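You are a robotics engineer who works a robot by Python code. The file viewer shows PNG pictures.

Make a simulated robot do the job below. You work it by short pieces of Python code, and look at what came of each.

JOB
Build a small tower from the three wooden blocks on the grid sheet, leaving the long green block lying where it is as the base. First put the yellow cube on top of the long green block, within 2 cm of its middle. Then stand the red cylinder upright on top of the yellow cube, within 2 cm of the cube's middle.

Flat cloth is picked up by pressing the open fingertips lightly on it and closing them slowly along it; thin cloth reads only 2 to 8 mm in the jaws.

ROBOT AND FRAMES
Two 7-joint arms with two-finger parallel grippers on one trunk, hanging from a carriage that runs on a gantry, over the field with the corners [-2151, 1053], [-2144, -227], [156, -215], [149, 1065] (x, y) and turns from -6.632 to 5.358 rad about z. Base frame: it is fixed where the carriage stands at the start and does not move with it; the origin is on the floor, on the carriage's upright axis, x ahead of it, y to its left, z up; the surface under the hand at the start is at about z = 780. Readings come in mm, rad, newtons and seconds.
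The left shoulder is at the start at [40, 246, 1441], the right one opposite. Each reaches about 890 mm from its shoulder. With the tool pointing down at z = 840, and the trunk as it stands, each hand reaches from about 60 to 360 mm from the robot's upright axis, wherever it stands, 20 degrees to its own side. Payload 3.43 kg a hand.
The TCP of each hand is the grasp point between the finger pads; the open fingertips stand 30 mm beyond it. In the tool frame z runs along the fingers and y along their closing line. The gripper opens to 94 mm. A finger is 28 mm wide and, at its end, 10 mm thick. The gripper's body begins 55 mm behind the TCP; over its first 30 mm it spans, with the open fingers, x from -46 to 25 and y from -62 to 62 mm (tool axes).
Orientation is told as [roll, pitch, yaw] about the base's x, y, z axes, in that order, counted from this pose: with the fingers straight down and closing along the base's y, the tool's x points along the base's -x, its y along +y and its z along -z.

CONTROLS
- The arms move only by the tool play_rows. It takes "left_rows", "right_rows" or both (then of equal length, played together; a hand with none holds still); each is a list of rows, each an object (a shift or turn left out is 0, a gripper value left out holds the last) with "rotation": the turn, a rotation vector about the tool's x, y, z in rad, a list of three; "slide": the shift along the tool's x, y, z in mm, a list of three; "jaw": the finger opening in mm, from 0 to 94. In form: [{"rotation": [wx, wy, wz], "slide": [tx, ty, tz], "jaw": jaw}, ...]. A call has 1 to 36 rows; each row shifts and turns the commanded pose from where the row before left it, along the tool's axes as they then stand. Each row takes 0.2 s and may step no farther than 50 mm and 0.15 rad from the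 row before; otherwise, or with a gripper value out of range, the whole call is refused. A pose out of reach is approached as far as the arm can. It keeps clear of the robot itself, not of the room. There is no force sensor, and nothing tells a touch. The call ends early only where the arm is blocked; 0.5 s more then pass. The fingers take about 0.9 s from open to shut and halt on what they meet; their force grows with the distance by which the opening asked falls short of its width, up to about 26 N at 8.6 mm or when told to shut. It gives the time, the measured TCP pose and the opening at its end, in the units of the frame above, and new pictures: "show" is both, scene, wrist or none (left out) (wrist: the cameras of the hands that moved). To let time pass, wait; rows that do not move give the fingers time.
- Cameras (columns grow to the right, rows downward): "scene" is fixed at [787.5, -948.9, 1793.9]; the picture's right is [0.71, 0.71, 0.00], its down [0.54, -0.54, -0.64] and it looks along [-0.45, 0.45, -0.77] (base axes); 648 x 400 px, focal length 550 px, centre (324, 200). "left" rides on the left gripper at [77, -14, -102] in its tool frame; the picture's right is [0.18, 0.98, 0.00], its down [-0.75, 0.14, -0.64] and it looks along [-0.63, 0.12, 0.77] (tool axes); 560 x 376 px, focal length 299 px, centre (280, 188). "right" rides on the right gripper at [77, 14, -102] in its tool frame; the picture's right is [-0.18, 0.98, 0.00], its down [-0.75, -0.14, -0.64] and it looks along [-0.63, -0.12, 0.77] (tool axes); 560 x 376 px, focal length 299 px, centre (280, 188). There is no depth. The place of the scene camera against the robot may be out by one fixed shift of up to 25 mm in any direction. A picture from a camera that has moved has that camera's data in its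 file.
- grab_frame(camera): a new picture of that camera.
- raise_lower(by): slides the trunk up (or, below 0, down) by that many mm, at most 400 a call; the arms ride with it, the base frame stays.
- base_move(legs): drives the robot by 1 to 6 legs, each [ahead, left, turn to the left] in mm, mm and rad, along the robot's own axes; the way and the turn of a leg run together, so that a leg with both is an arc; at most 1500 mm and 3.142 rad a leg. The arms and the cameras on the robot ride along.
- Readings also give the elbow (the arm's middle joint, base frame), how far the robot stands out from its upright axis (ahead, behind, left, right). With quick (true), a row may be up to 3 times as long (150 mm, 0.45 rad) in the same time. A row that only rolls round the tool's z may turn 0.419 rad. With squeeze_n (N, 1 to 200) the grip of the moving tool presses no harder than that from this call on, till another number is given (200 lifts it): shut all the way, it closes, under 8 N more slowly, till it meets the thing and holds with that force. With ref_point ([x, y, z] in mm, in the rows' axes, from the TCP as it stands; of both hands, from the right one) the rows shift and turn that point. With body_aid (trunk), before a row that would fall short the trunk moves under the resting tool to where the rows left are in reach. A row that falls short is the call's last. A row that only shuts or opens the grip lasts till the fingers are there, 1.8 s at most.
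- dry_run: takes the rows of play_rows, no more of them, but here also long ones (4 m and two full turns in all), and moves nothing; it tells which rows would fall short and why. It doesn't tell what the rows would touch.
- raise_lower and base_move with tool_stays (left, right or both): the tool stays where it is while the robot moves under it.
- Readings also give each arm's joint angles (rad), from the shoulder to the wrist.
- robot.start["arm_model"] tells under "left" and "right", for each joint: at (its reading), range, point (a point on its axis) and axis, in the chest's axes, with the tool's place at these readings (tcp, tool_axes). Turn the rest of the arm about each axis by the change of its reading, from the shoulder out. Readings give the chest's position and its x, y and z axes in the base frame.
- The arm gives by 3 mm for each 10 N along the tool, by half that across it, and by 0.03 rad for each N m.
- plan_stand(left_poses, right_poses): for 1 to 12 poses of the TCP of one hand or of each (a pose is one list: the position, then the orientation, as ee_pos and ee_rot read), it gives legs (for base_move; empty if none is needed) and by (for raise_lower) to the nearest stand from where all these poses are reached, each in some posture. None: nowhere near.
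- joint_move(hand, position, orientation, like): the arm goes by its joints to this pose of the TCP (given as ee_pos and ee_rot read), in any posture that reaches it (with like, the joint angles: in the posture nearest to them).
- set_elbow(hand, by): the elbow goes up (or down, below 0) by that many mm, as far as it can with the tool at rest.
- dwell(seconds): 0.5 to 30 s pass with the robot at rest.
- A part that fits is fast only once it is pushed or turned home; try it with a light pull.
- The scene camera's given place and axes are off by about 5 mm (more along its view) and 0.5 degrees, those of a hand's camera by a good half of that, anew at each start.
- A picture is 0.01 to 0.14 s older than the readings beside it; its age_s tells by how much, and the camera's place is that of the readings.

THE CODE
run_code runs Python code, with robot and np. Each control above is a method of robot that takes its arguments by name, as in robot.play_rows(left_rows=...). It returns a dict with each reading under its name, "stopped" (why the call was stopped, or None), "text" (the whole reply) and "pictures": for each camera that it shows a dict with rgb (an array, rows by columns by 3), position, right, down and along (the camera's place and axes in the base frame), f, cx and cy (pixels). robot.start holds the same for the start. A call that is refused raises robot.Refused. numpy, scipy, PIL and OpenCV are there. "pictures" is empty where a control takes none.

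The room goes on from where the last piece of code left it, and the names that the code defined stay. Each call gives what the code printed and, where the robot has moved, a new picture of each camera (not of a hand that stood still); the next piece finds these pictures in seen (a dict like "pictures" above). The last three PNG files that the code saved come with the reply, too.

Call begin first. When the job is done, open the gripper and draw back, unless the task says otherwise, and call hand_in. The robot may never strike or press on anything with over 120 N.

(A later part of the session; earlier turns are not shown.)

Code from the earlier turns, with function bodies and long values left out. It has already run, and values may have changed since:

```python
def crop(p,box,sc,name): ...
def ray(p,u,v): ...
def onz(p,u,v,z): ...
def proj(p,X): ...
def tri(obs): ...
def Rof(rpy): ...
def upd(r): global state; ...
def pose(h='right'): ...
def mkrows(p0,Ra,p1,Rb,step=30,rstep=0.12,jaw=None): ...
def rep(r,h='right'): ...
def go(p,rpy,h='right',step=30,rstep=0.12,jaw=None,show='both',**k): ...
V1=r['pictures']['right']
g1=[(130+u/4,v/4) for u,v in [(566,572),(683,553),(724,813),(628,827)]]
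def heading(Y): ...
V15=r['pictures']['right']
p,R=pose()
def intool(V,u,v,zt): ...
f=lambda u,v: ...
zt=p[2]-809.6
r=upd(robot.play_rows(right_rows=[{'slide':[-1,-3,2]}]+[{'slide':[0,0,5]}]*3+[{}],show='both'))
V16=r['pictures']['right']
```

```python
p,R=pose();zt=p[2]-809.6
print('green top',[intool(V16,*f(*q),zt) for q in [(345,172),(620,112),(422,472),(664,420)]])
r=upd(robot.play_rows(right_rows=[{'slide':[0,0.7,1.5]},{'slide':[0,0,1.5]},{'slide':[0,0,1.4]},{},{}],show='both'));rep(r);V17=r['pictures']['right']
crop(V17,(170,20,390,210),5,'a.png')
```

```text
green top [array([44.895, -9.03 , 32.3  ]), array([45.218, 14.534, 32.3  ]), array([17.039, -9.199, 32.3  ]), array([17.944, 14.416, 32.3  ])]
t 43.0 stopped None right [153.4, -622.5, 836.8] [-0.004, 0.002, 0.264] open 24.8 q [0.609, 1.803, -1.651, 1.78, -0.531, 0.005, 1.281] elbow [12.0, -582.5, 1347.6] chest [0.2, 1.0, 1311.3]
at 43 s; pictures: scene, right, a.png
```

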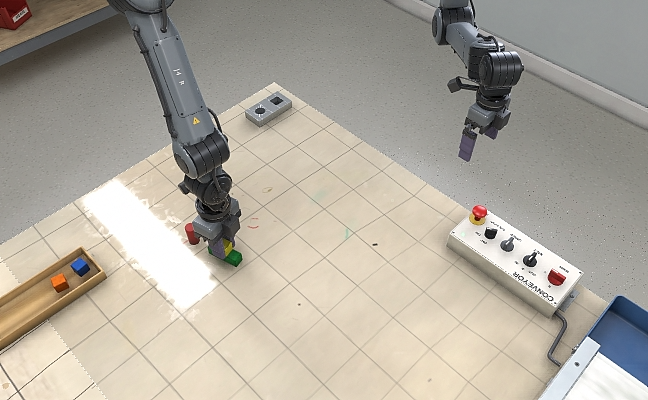

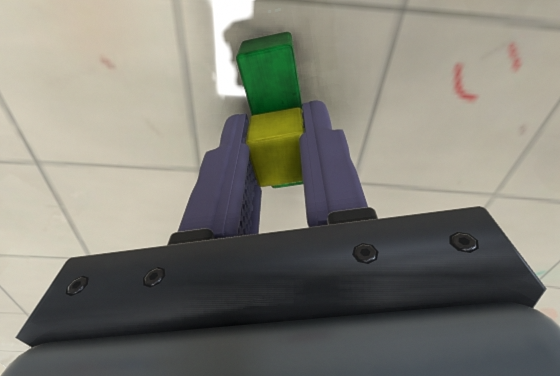

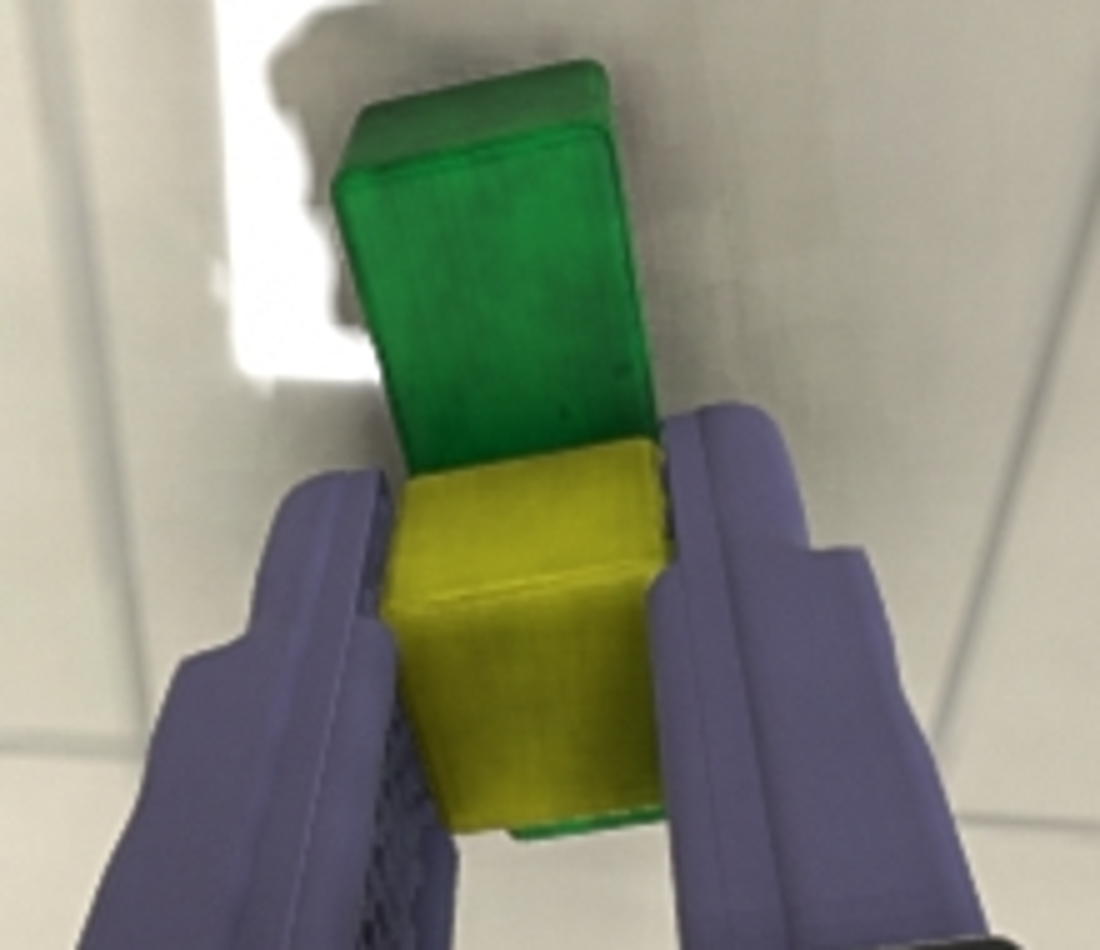

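```python
import cv2
def shift(A,B,box):
    g=lambda V:cv2.cvtColor(np.ascontiguousarray(V['rgb']),cv2.COLOR_RGB2GRAY).astype(np.float32)[box[1]:box[3],box[0]:box[2]]
    W=np.eye(2,3,dtype=np.float32)
    try:
        cc,W=cv2.findTransformECC(g(A),g(B),W,cv2.MOTION_TRANSLATION,(3,100,1e-6),None,3)
        return W[:,2],round(cc,3)
    except Exception as e: return None
r=upd(robot.play_rows(right_rows=[{'slide':[0,0,1.0]},{},{}],show='wrist'));rep(r);V18=r['pictures']['right']
for nm,b in [('green end',(232,25,300,70)),('mark',(440,50,490,110)),('cube',(255,112,298,150)),('finger',(305,95,350,150))]:
    print(nm,shift(V16,V17,b),shift(V17,V18,b))
crop(V18,(170,20,390,210),5,'a.png')
```

```text
t 43.7 stopped None right [153.4, -622.7, 836.7] [-0.004, 0.002, 0.264] open 24.8 q [0.609, 1.803, -1.651, 1.78, -0.531, 0.007, 1.281] elbow [12.0, -582.5, 1347.6] chest [0.2, 0.9, 1311.4]
green end (array([-1.883,  1.066], dtype=float32), 0.988) (array([-0.013,  0.435], dtype=float32), 0.971)
mark (array([2.707, 1.938], dtype=float32), 0.997) (array([0.283, 0.213], dtype=float32), 0.728)
cube (array([0.558, 0.549], dtype=float32), 0.956) (array([-0.036,  0.017], dtype=float32), 0.999)
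finger (array([-0.011,  0.013], dtype=float32), 0.999) (array([0.009, 0.008], dtype=float32), 1.0)
at 44 s; pictures: scene, a.png
```

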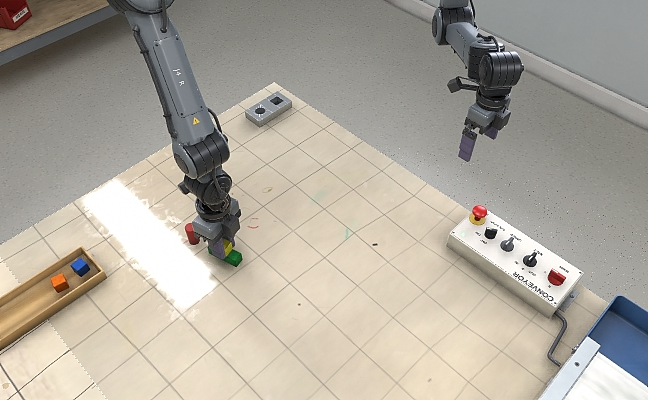

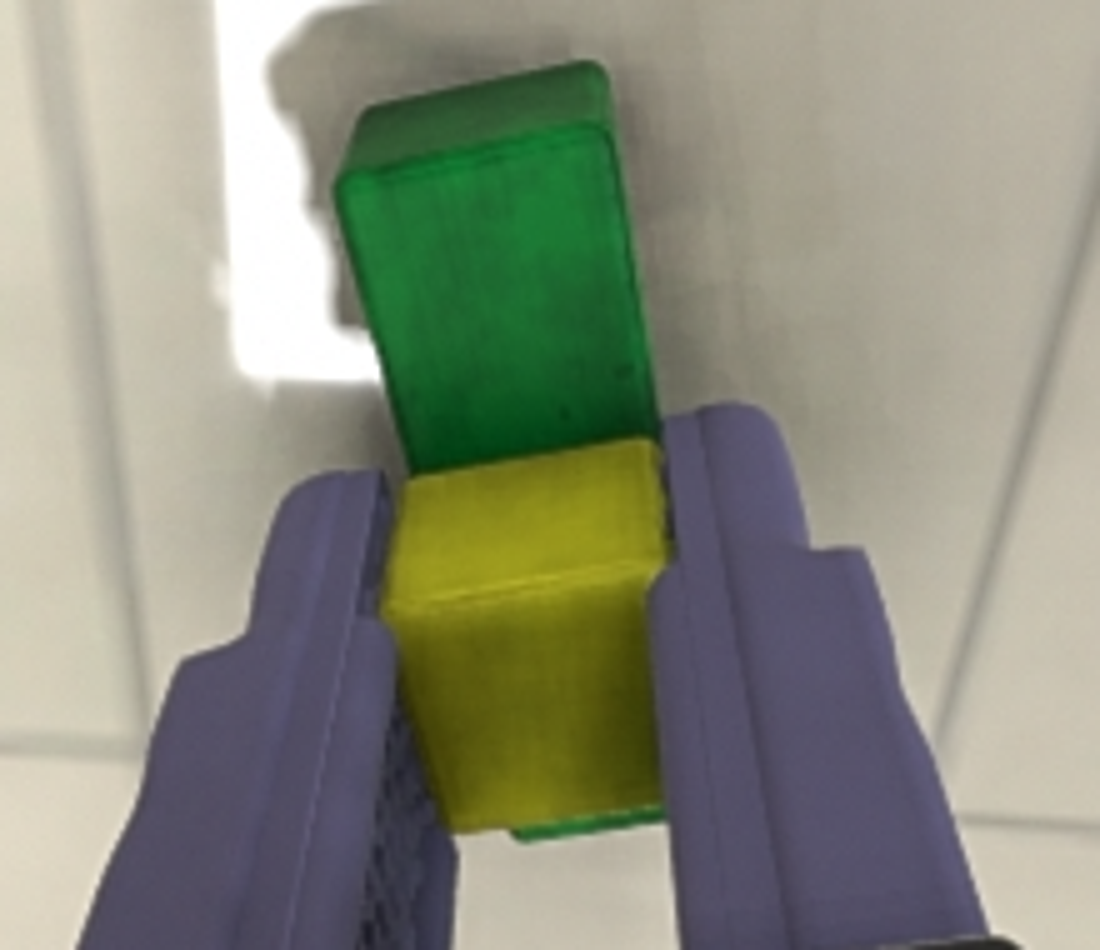

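```python
zplace=836.7
r=upd(robot.play_rows(right_rows=[{'slide':[0,0,-0.5],'jaw':20},{'jaw':24},{'jaw':28},{'jaw':32},{'jaw':38},{'jaw':48},{'jaw':60},{},{},{}],show='wrist'));rep(r);V19=r['pictures']['right']
crop(V19,(170,20,390,210),5,'a.png')
if r['right_opening']>50:
    r=upd(robot.play_rows(right_rows=[{'slide':[0,0,-8]}]*3+[{'slide':[0,0,-15]}]*3,show='both'));rep(r);V20=r['pictures']['right']
    crop(V20,(170,0,390,190),5,'b.png')
```

```text
t 46.9 stopped None right [152.7, -621.4, 837.0] [-0.002, 0.002, 0.264] open 59.9 q [0.607, 1.801, -1.653, 1.777, -0.531, 0.01, 1.279] elbow [12.1, -583.3, 1347.5] chest [0.2, 1.0, 1311.3]
t 48.6 stopped None right [152.6, -623.1, 905.3] [-0.002, 0.002, 0.264] open 59.9 q [0.627, 1.969, -1.536, 1.911, -0.661, 0.052, 1.283] elbow [-20.4, -571.1, 1396.8] chest [0.2, 1.0, 1311.3]
at 49 s; pictures: scene, right, a.png, b.png
```

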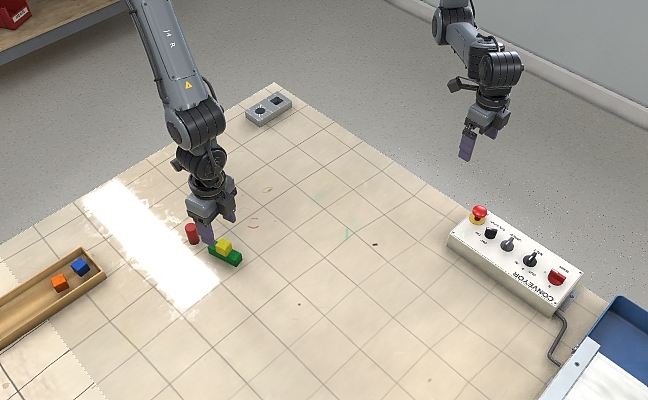

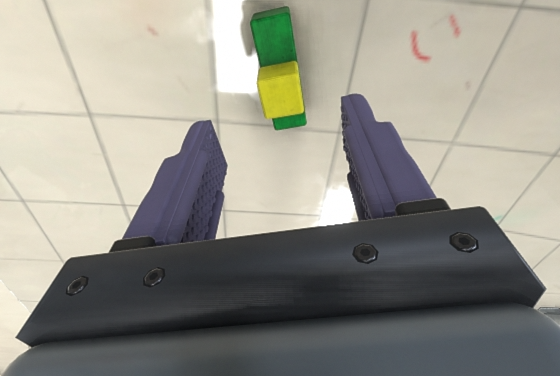

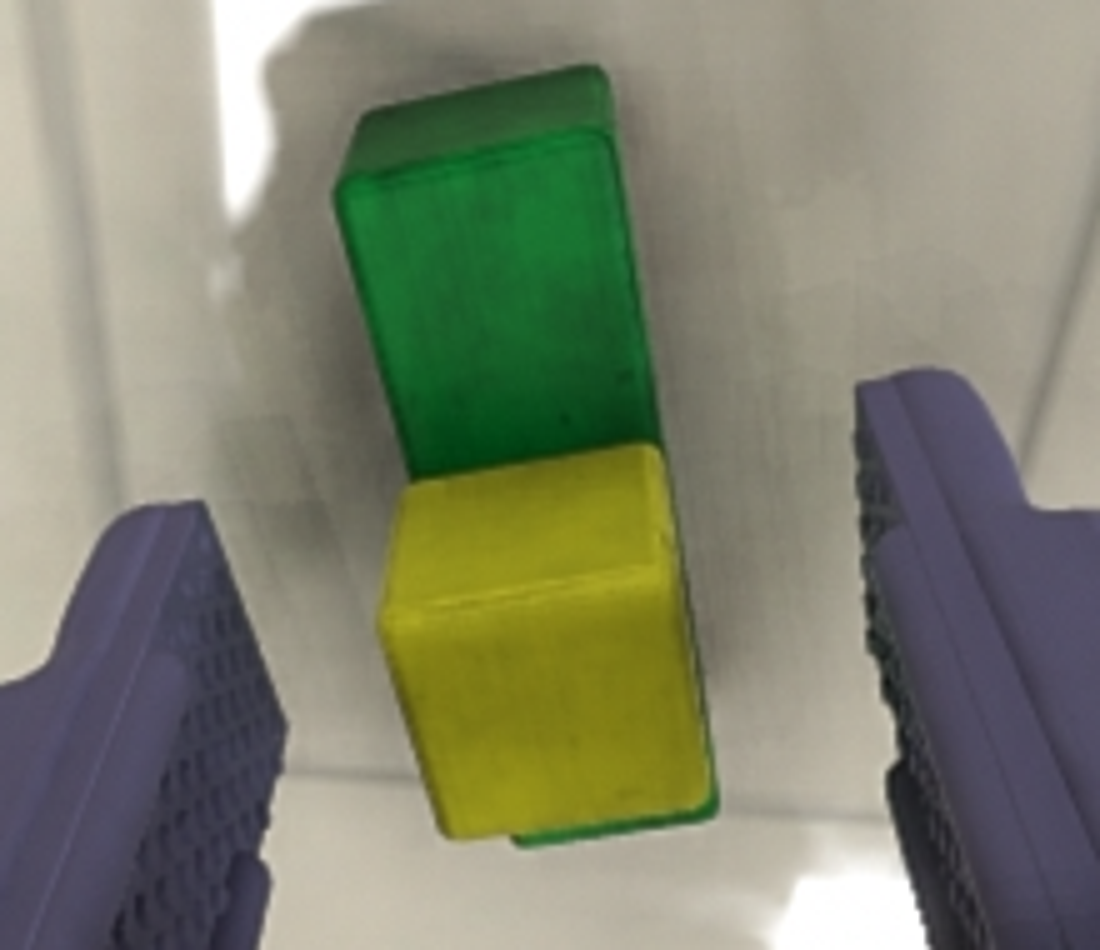

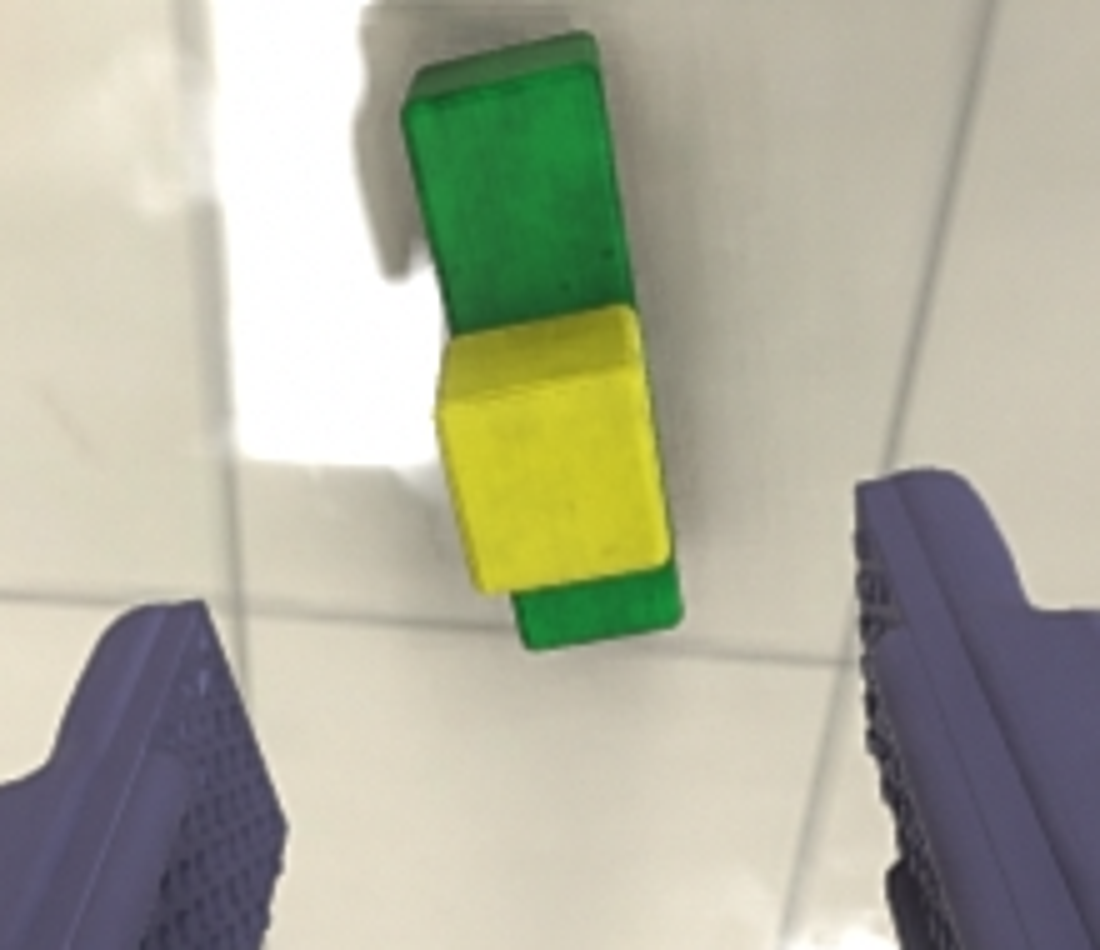

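```python
p0,Ra=pose()
print(robot.dry_run(right_rows=mkrows(p0,Ra,[68,-645,905],Rof([0,0,0.262]),15)+[{'slide':[0,0,15]}]*6)['text'])
r=go([68,-645,905],[0,0,0.262],step=15,show='wrist');V21=r['pictures']['right']
r=go([68,-645,872],[0,0,0.262],step=12);V22=r['pictures']['right']
crop(V21,(170,20,390,210),5,'a.png');crop(V22,(170,20,390,210),5,'b.png')
```

```text
every row is in reach
t 50.3 stopped None right [67.8, -644.6, 905.7] [0.003, -0.005, 0.263] open 59.9 q [0.625, 2.082, -1.763, 1.899, -0.454, 0.12, 1.147] elbow [-46.5, -560.5, 1419.1] chest [-0.5, -0.6, 1311.4]
t 51.3 stopped None right [68.6, -644.6, 871.6] [0.0, 0.001, 0.264] open 59.9 q [0.63, 1.99, -1.822, 1.841, -0.4, 0.086, 1.161] elbow [-31.8, -567.2, 1397.9] chest [-0.6, -0.7, 1311.5]
at 51 s; pictures: scene, right, a.png, b.png
```

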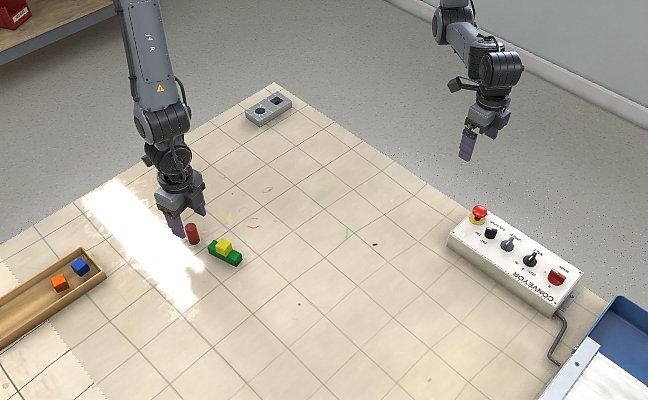

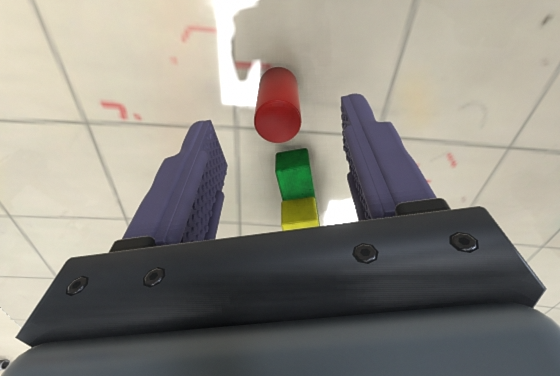

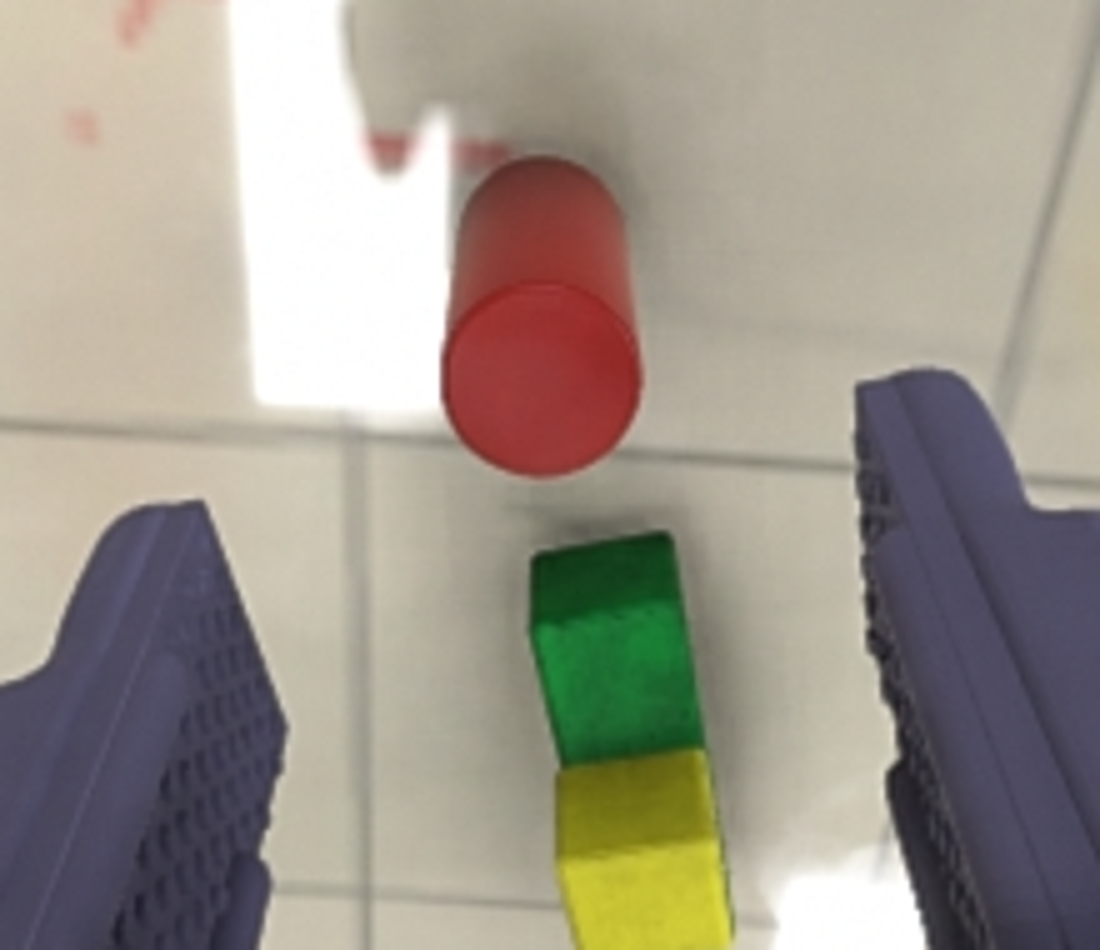

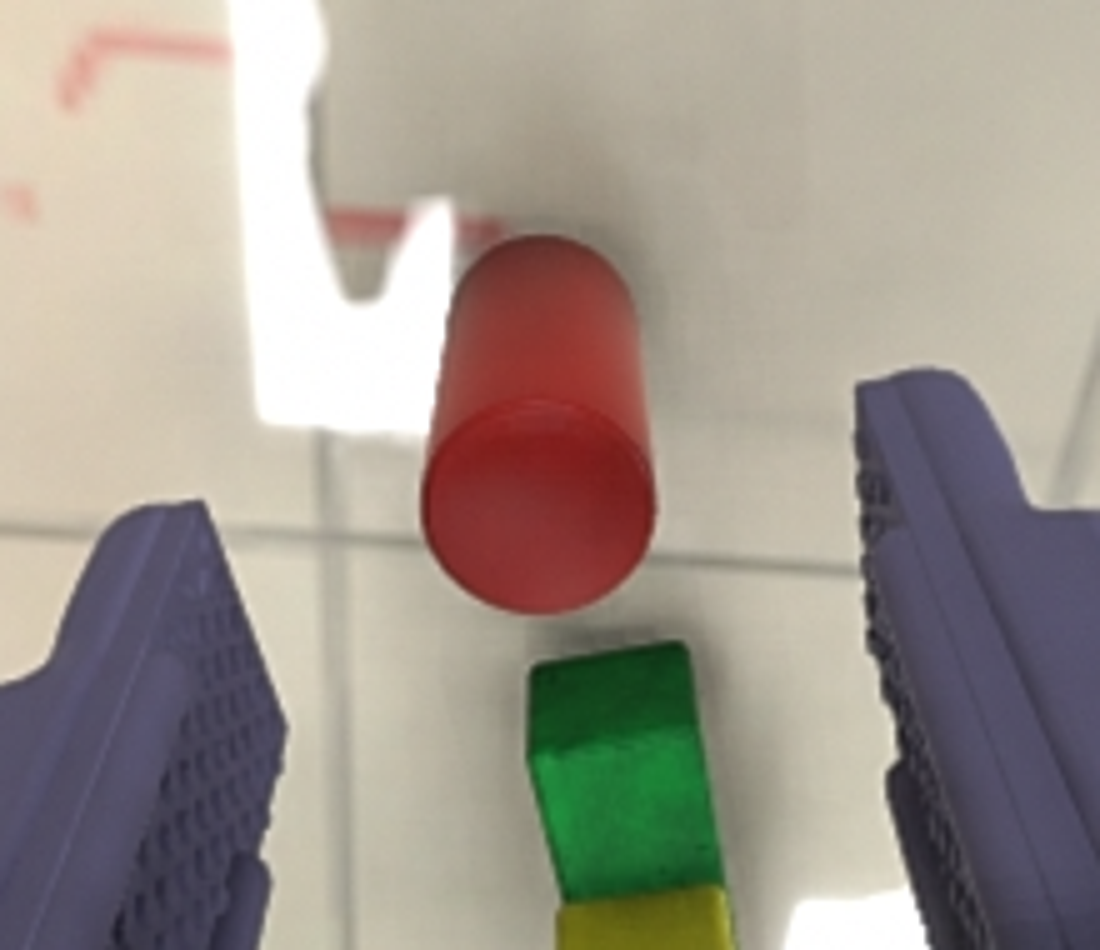

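```python
p,R=pose()
for z in (830,834,838):
    T=np.array([intool(V22,*f(*q),p[2]-z) for q in [(421,508),(656,505),(538,397),(538,615)]])
    print(z,T[:,:2].tolist(),'cx',(T[2,0]+T[3,0])/2,'cy',(T[0,1]+T[1,1])/2,'dia',np.linalg.norm(T[0]-T[1]),np.linalg.norm(T[2]-T[3]))
print('bottom front',intool(V22,*f(543,235),p[2]-784.6))
T=np.array([intool(V22,*f(*q),p[2]-834) for q in [(421,508),(656,505),(538,397),(538,615)]])
cx,cy=T[:,0].mean(),T[:,1].mean();print(cx,cy)
dx,dy=cx-5.8,cy-1.35
if abs(dx)<5 and abs(dy)<5:
    r=upd(robot.play_rows(right_rows=[{'slide':[dx,dy,2]}]+[{'slide':[0,0,8]}]*6+[{}],show='both'));rep(r);V23=r['pictures']['right']
    crop(V23,(170,50,390,240),5,'a.png')
    crop(r['pictures']['scene'],(160,190,260,280),9,'b.png')
```

```text
830 [[6.6350204954585195, -12.409532992214283], [2.3258773134084265, 12.12726516426009], [16.384817070451618, 2.144156012357053], [-8.574747119098504, -2.7401280956394007]] cx 3.905034975676557 cy -0.14113391397709663 dia 24.91230978321707 25.43297221678779
834 [[8.596132230400698, -11.647165981552666], [4.406502633108772, 12.209106933063172], [18.075519331836716, 2.502878151890428], [-6.191794249118999, -2.245940904688018]] cx 5.941862541358859 cy 0.2809704757552529 dia 24.22136977008397 24.727591691641955
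838 [[10.557243965342877, -10.884798970891046], [6.487127952809104, 12.290948701866254], [19.766221593221807, 2.8616002914238017], [-3.8088413791395084, -1.751753713736635]] cx 7.97869010704115 cy 0.7030748654876042 dia 23.530429756950873 24.02221116649613
bottom front [17.596  2.694 87.   ]
6.221589986556797 0.20471954967822903
t 53.3 stopped None right [66.5, -646.3, 821.4] [0.0, 0.002, 0.264] open 59.9 q [0.625, 1.848, -1.918, 1.73, -0.291, 0.07, 1.189] elbow [-6.9, -579.8, 1358.0] chest [-0.6, -0.7, 1311.4]
at 53 s; pictures: scene, right, a.png, b.png
```

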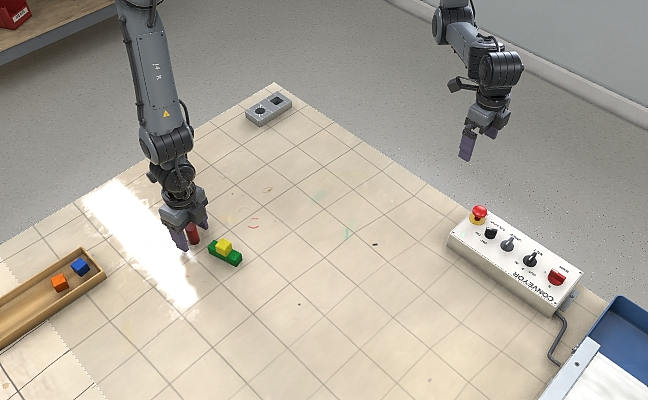

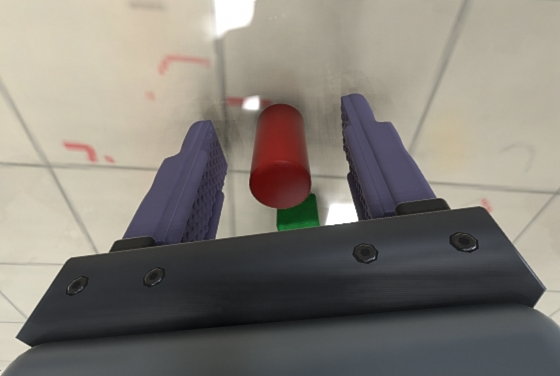

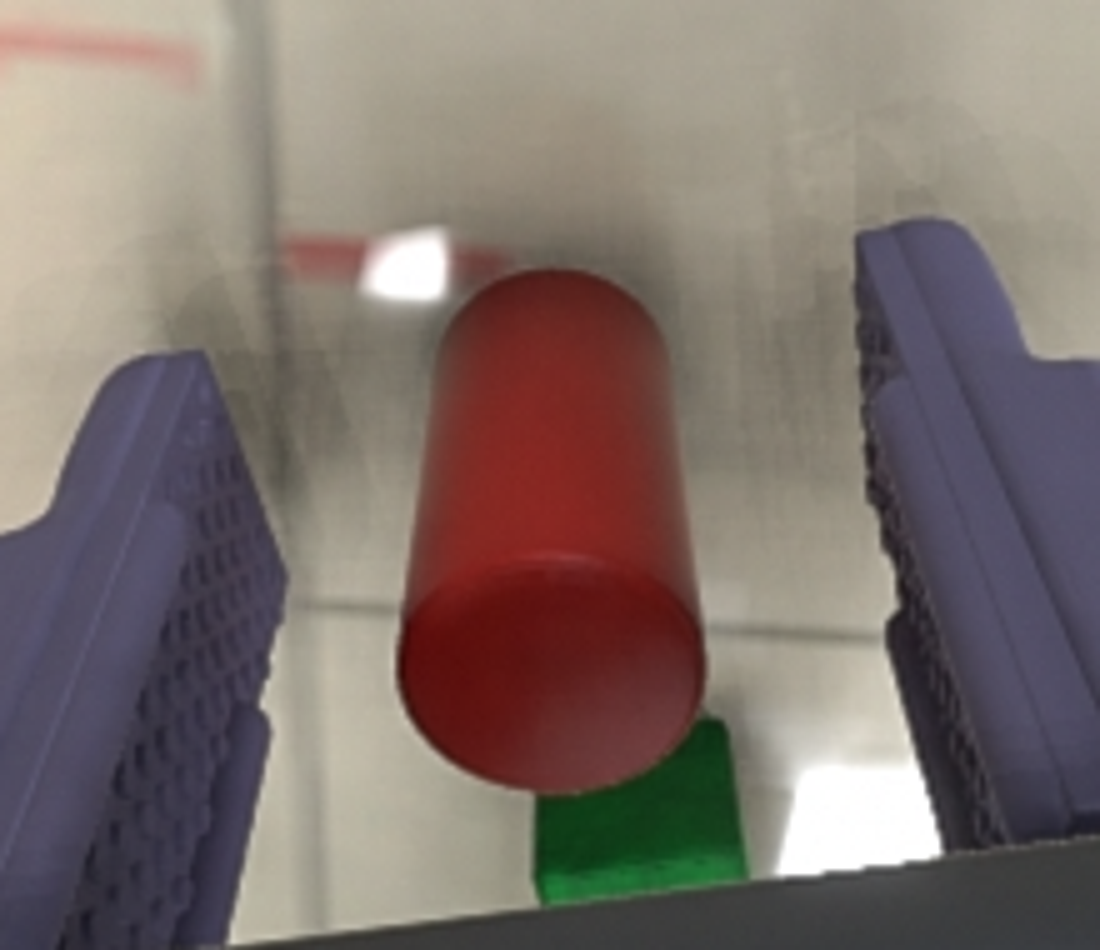

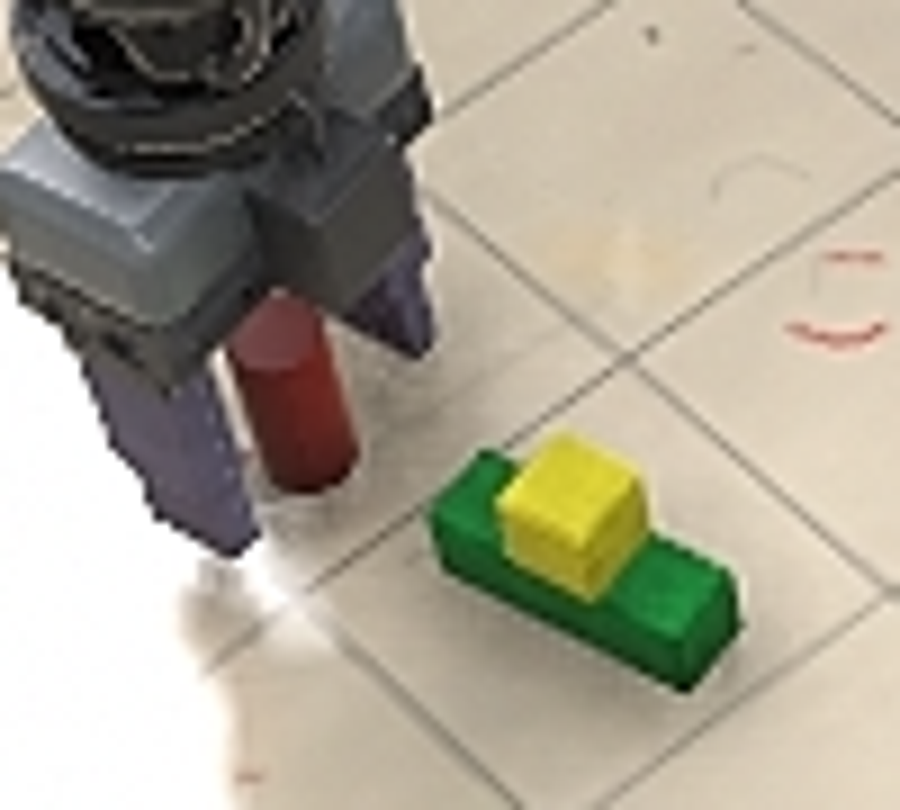

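```python
r=upd(robot.play_rows(right_rows=[{'slide':[0,0.3,2],'jaw':50},{'jaw':40},{'jaw':34},{'jaw':30},{'jaw':26},{'jaw':22},{'jaw':16},{'jaw':0},{},{}],show='wrist'));rep(r);V24=r['pictures']['right']
zg2=r['right_ee_pos'][2]
r=upd(robot.play_rows(right_rows=[{'slide':[0,0,-4]}]*3+[{}]));rep(r)
r=upd(robot.dwell(seconds=1.5));rep(r)
V25=robot.grab_frame(camera='right')['pictures']['right']
crop(V24,(170,50,390,240),5,'a.png');crop(V25,(170,50,390,240),5,'b.png')
```

```text
t 55.8 stopped None right [66.6, -645.7, 819.4] [0.0, 0.002, 0.264] open 23.8 q [0.623, 1.841, -1.922, 1.726, -0.286, 0.068, 1.192] elbow [-3.6, -580.7, 1356.9] chest [-0.6, -0.7, 1311.4]
t 56.8 stopped None right [65.4, -644.0, 830.5] [0.0, 0.002, 0.264] open 23.8 q [0.621, 1.874, -1.899, 1.752, -0.311, 0.07, 1.183] elbow [-13.4, -578.8, 1366.6] chest [-0.6, -0.7, 1311.4]
t 58.3 stopped None right [65.6, -644.0, 830.3] [0.0, 0.002, 0.264] open 23.7 q [0.621, 1.874, -1.899, 1.752, -0.309, 0.07, 1.183] elbow [-13.4, -578.8, 1366.6] chest [-0.6, -0.7, 1311.4]
at 58 s; pictures: scene, right, a.png, b.png
```

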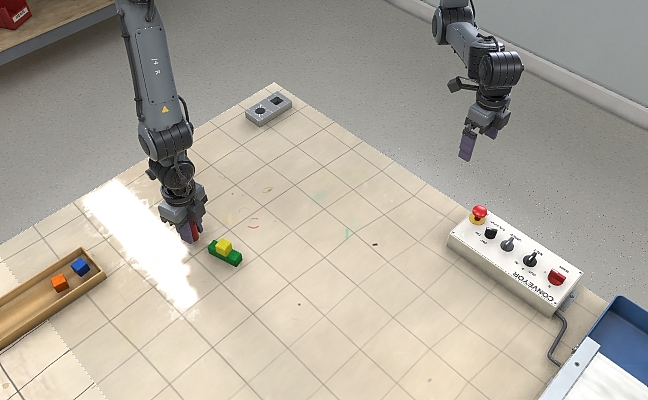

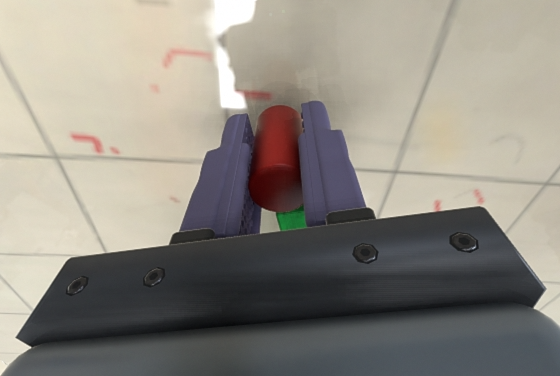

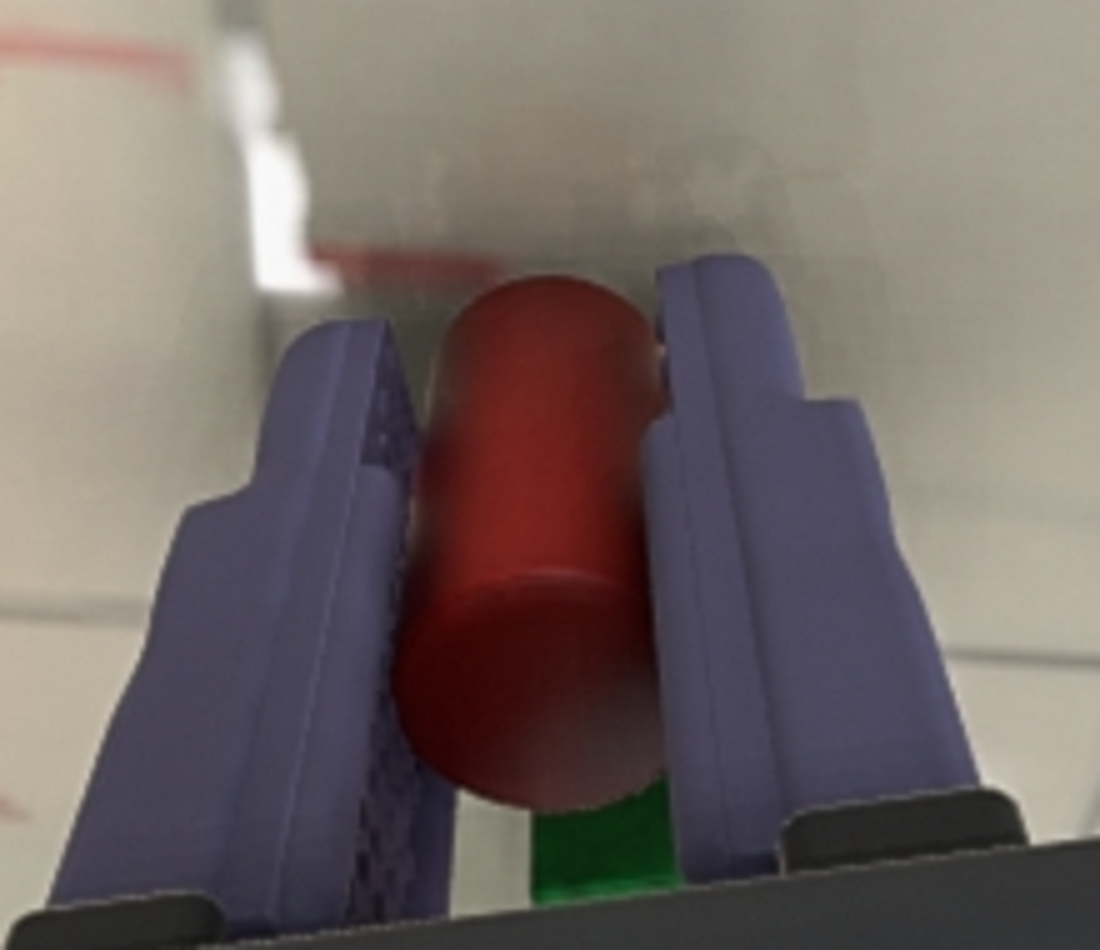

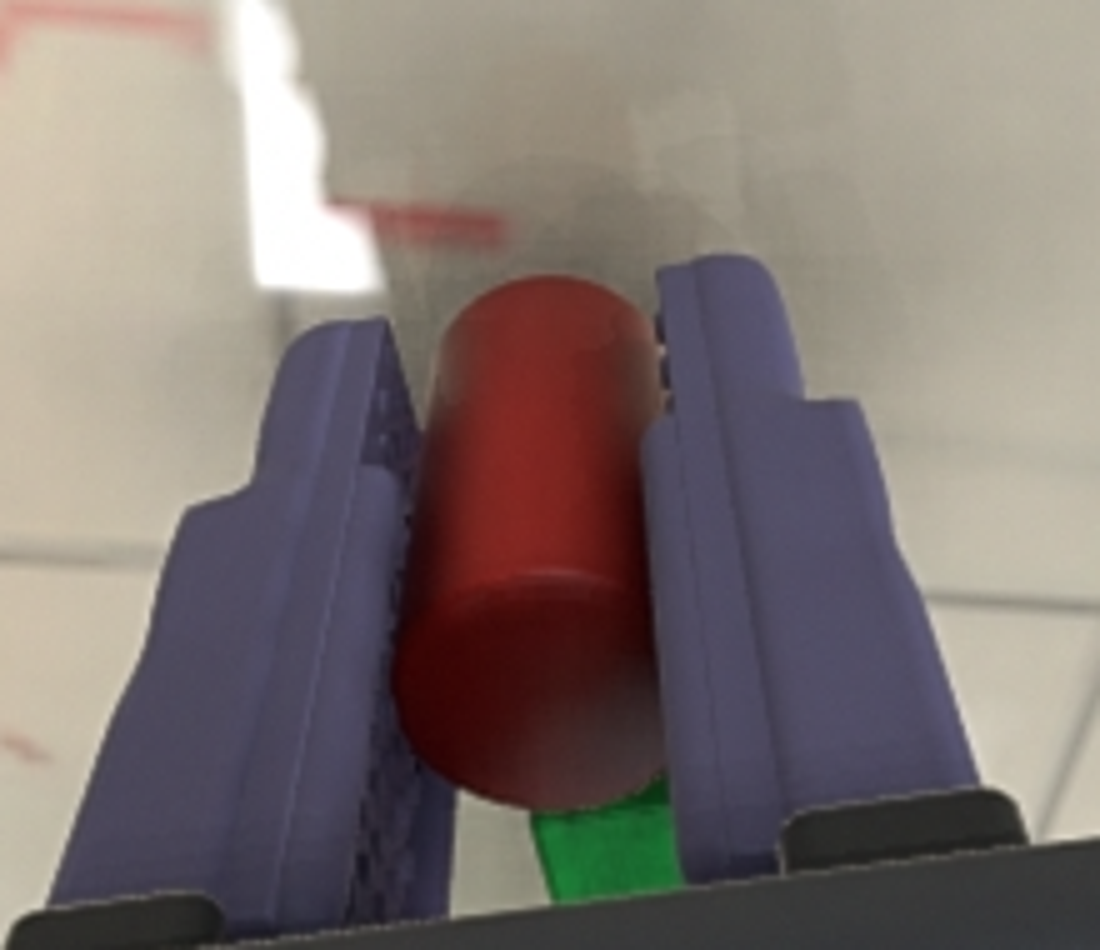

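```python
r=go([66,-645,888],[0,0.002,0.264],step=10,show='none')
if r['right_opening']>21:
    r=go([152.7,-621.8,887],[0,0.002,0.264],step=9);V26=r['pictures']['right']
    crop(V26,(170,30,390,220),5,'a.png')
    crop(r['pictures']['scene'],(180,190,270,280),10,'b.png')
```

```text
t 60.0 stopped None right [67.3, -645.6, 888.7] [0.0, 0.002, 0.264] open 23.7 q [0.625, 2.04, -1.784, 1.869, -0.436, 0.105, 1.152] elbow [-38.2, -563.9, 1407.0] chest [-0.5, -0.8, 1309.7]
t 62.4 stopped None right [153.5, -621.7, 886.4] [-0.001, 0.002, 0.264] open 23.7 q [0.639, 1.927, -1.573, 1.88, -0.641, 0.035, 1.279] elbow [-14.7, -573.0, 1379.3] chest [-0.3, -0.7, 1309.8]
at 62 s; pictures: scene, right, a.png, b.png
```

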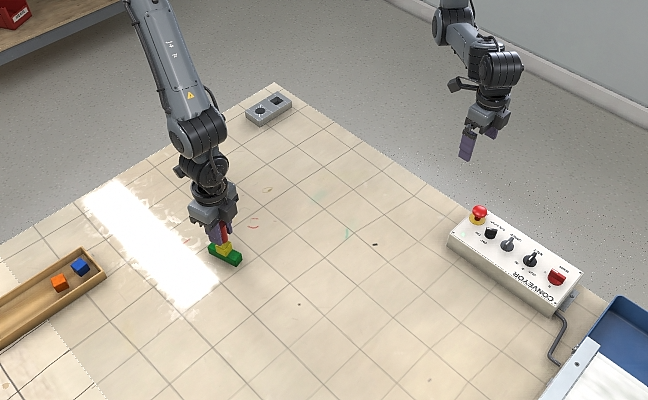

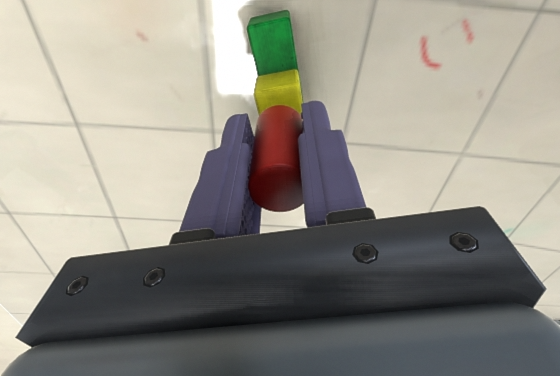

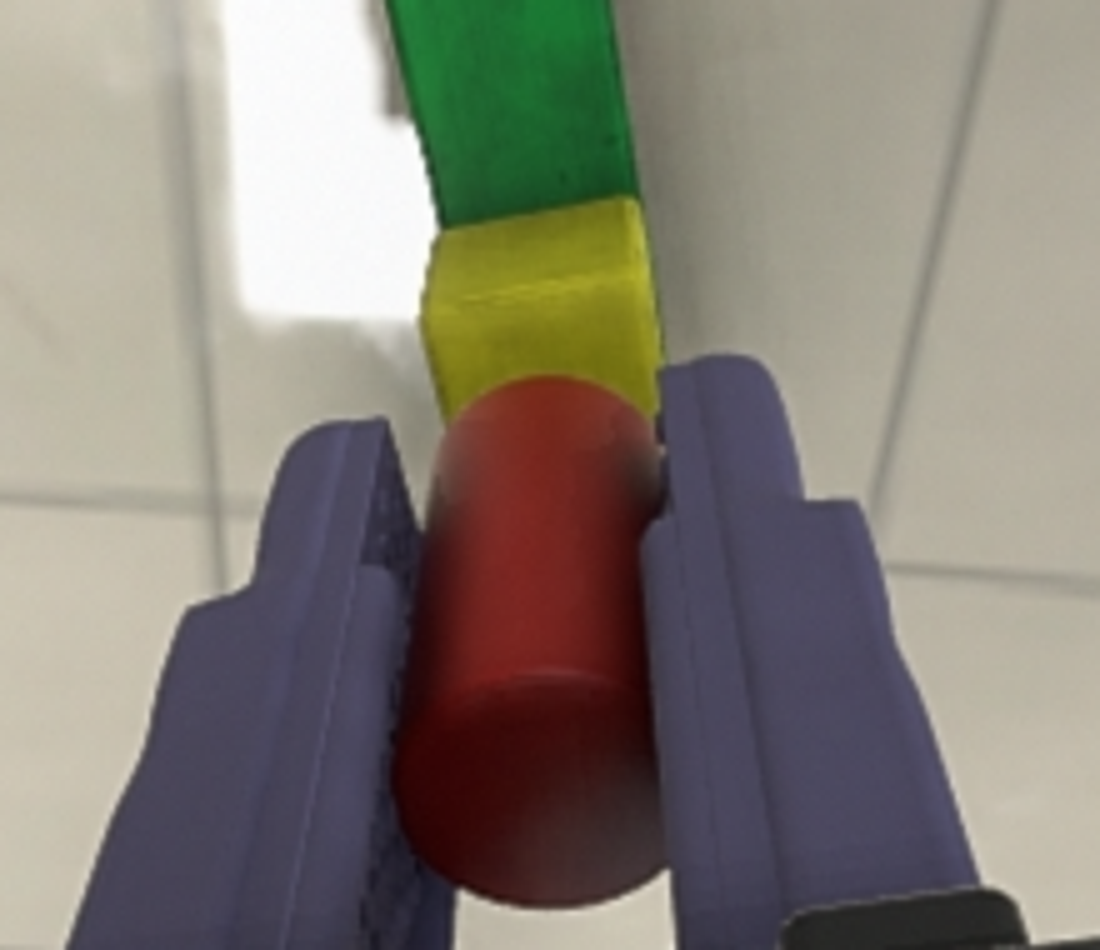

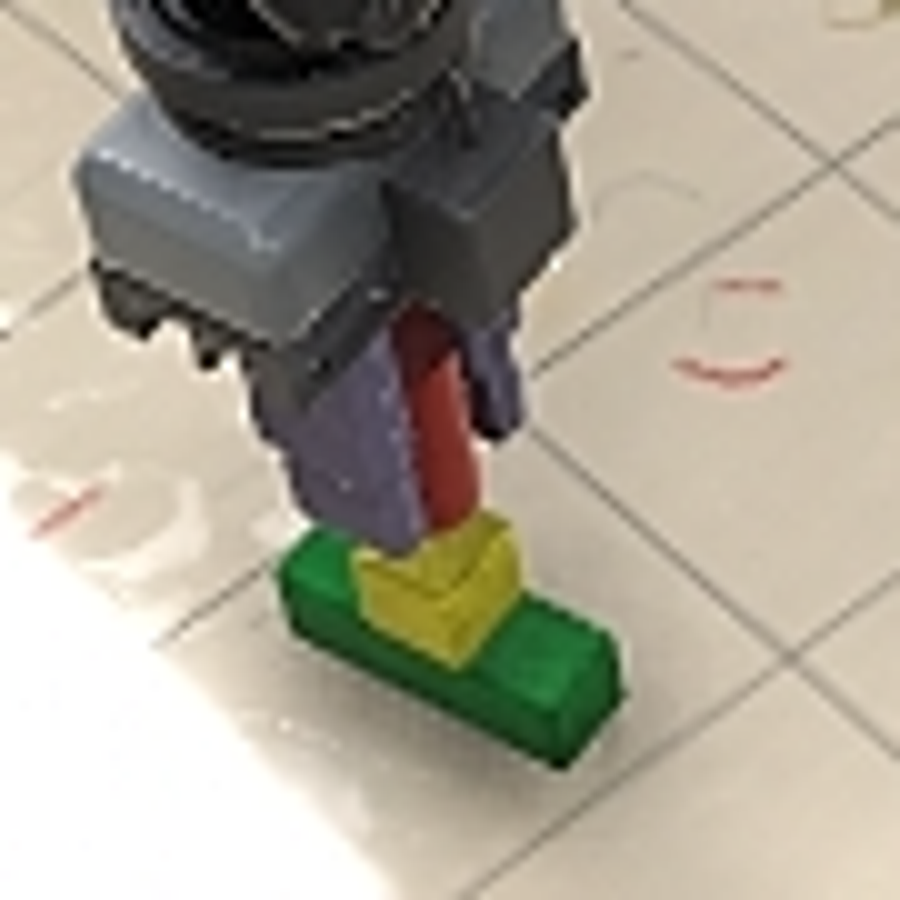

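```python
p,R=pose()
f3=lambda u,v:(170+u/5,30+v/5)
zt=p[2]-834
C=np.array([intool(V26,*f3(*q),zt) for q in [(420,312),(644,272)]]);print('cube top front corners',C)
cc=np.array([C[:,0].mean()-12.2,C[:,1].mean()])
zb=zg2-784.6
b=intool(V26,*f3(550,375),zb);print('cyl bottom front',b)
tp=np.array([intool(V26,*f3(*q),zg2-834) for q in [(550,670),(550,908),(392,785)]]);print(tp)
rc=np.array([tp[:2,0].mean(),tp[:2,1].mean()]);print(cc,rc,b[:2]-[11.9,2.3])
d=cc-rc;print(d)
d=np.clip(d,-3,3)
r=upd(robot.play_rows(right_rows=[{'slide':[d[0],d[1],2]}]+[{'slide':[0,0,4]}]*3+[{}],show='both'));rep(r);V27=r['pictures']['right']
crop(V27,(170,30,390,220),5,'a.png')
crop(r['pictures']['scene'],(180,190,270,280),10,'b.png')
```

```text
cube top front corners [[ 16.985 -11.385  52.4  ]
 [ 16.864  12.728  52.4  ]]
cyl bottom front [15.286  2.4   34.8  ]
[[ 15.218   2.368 -14.6  ]
 [ -8.278  -2.024 -14.6  ]
 [  6.869 -11.501 -14.6  ]]
[4.724 0.672] [3.47  0.172] [3.386 0.1  ]
[1.254 0.5  ]
t 63.4 stopped None right [153.4, -623.2, 872.4] [0.0, 0.002, 0.264] open 23.7 q [0.63, 1.895, -1.599, 1.854, -0.606, 0.028, 1.276] elbow [-5.7, -576.2, 1374.3] chest [-0.5, -0.8, 1309.8]
at 63 s; pictures: scene, right, a.png, b.png
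```

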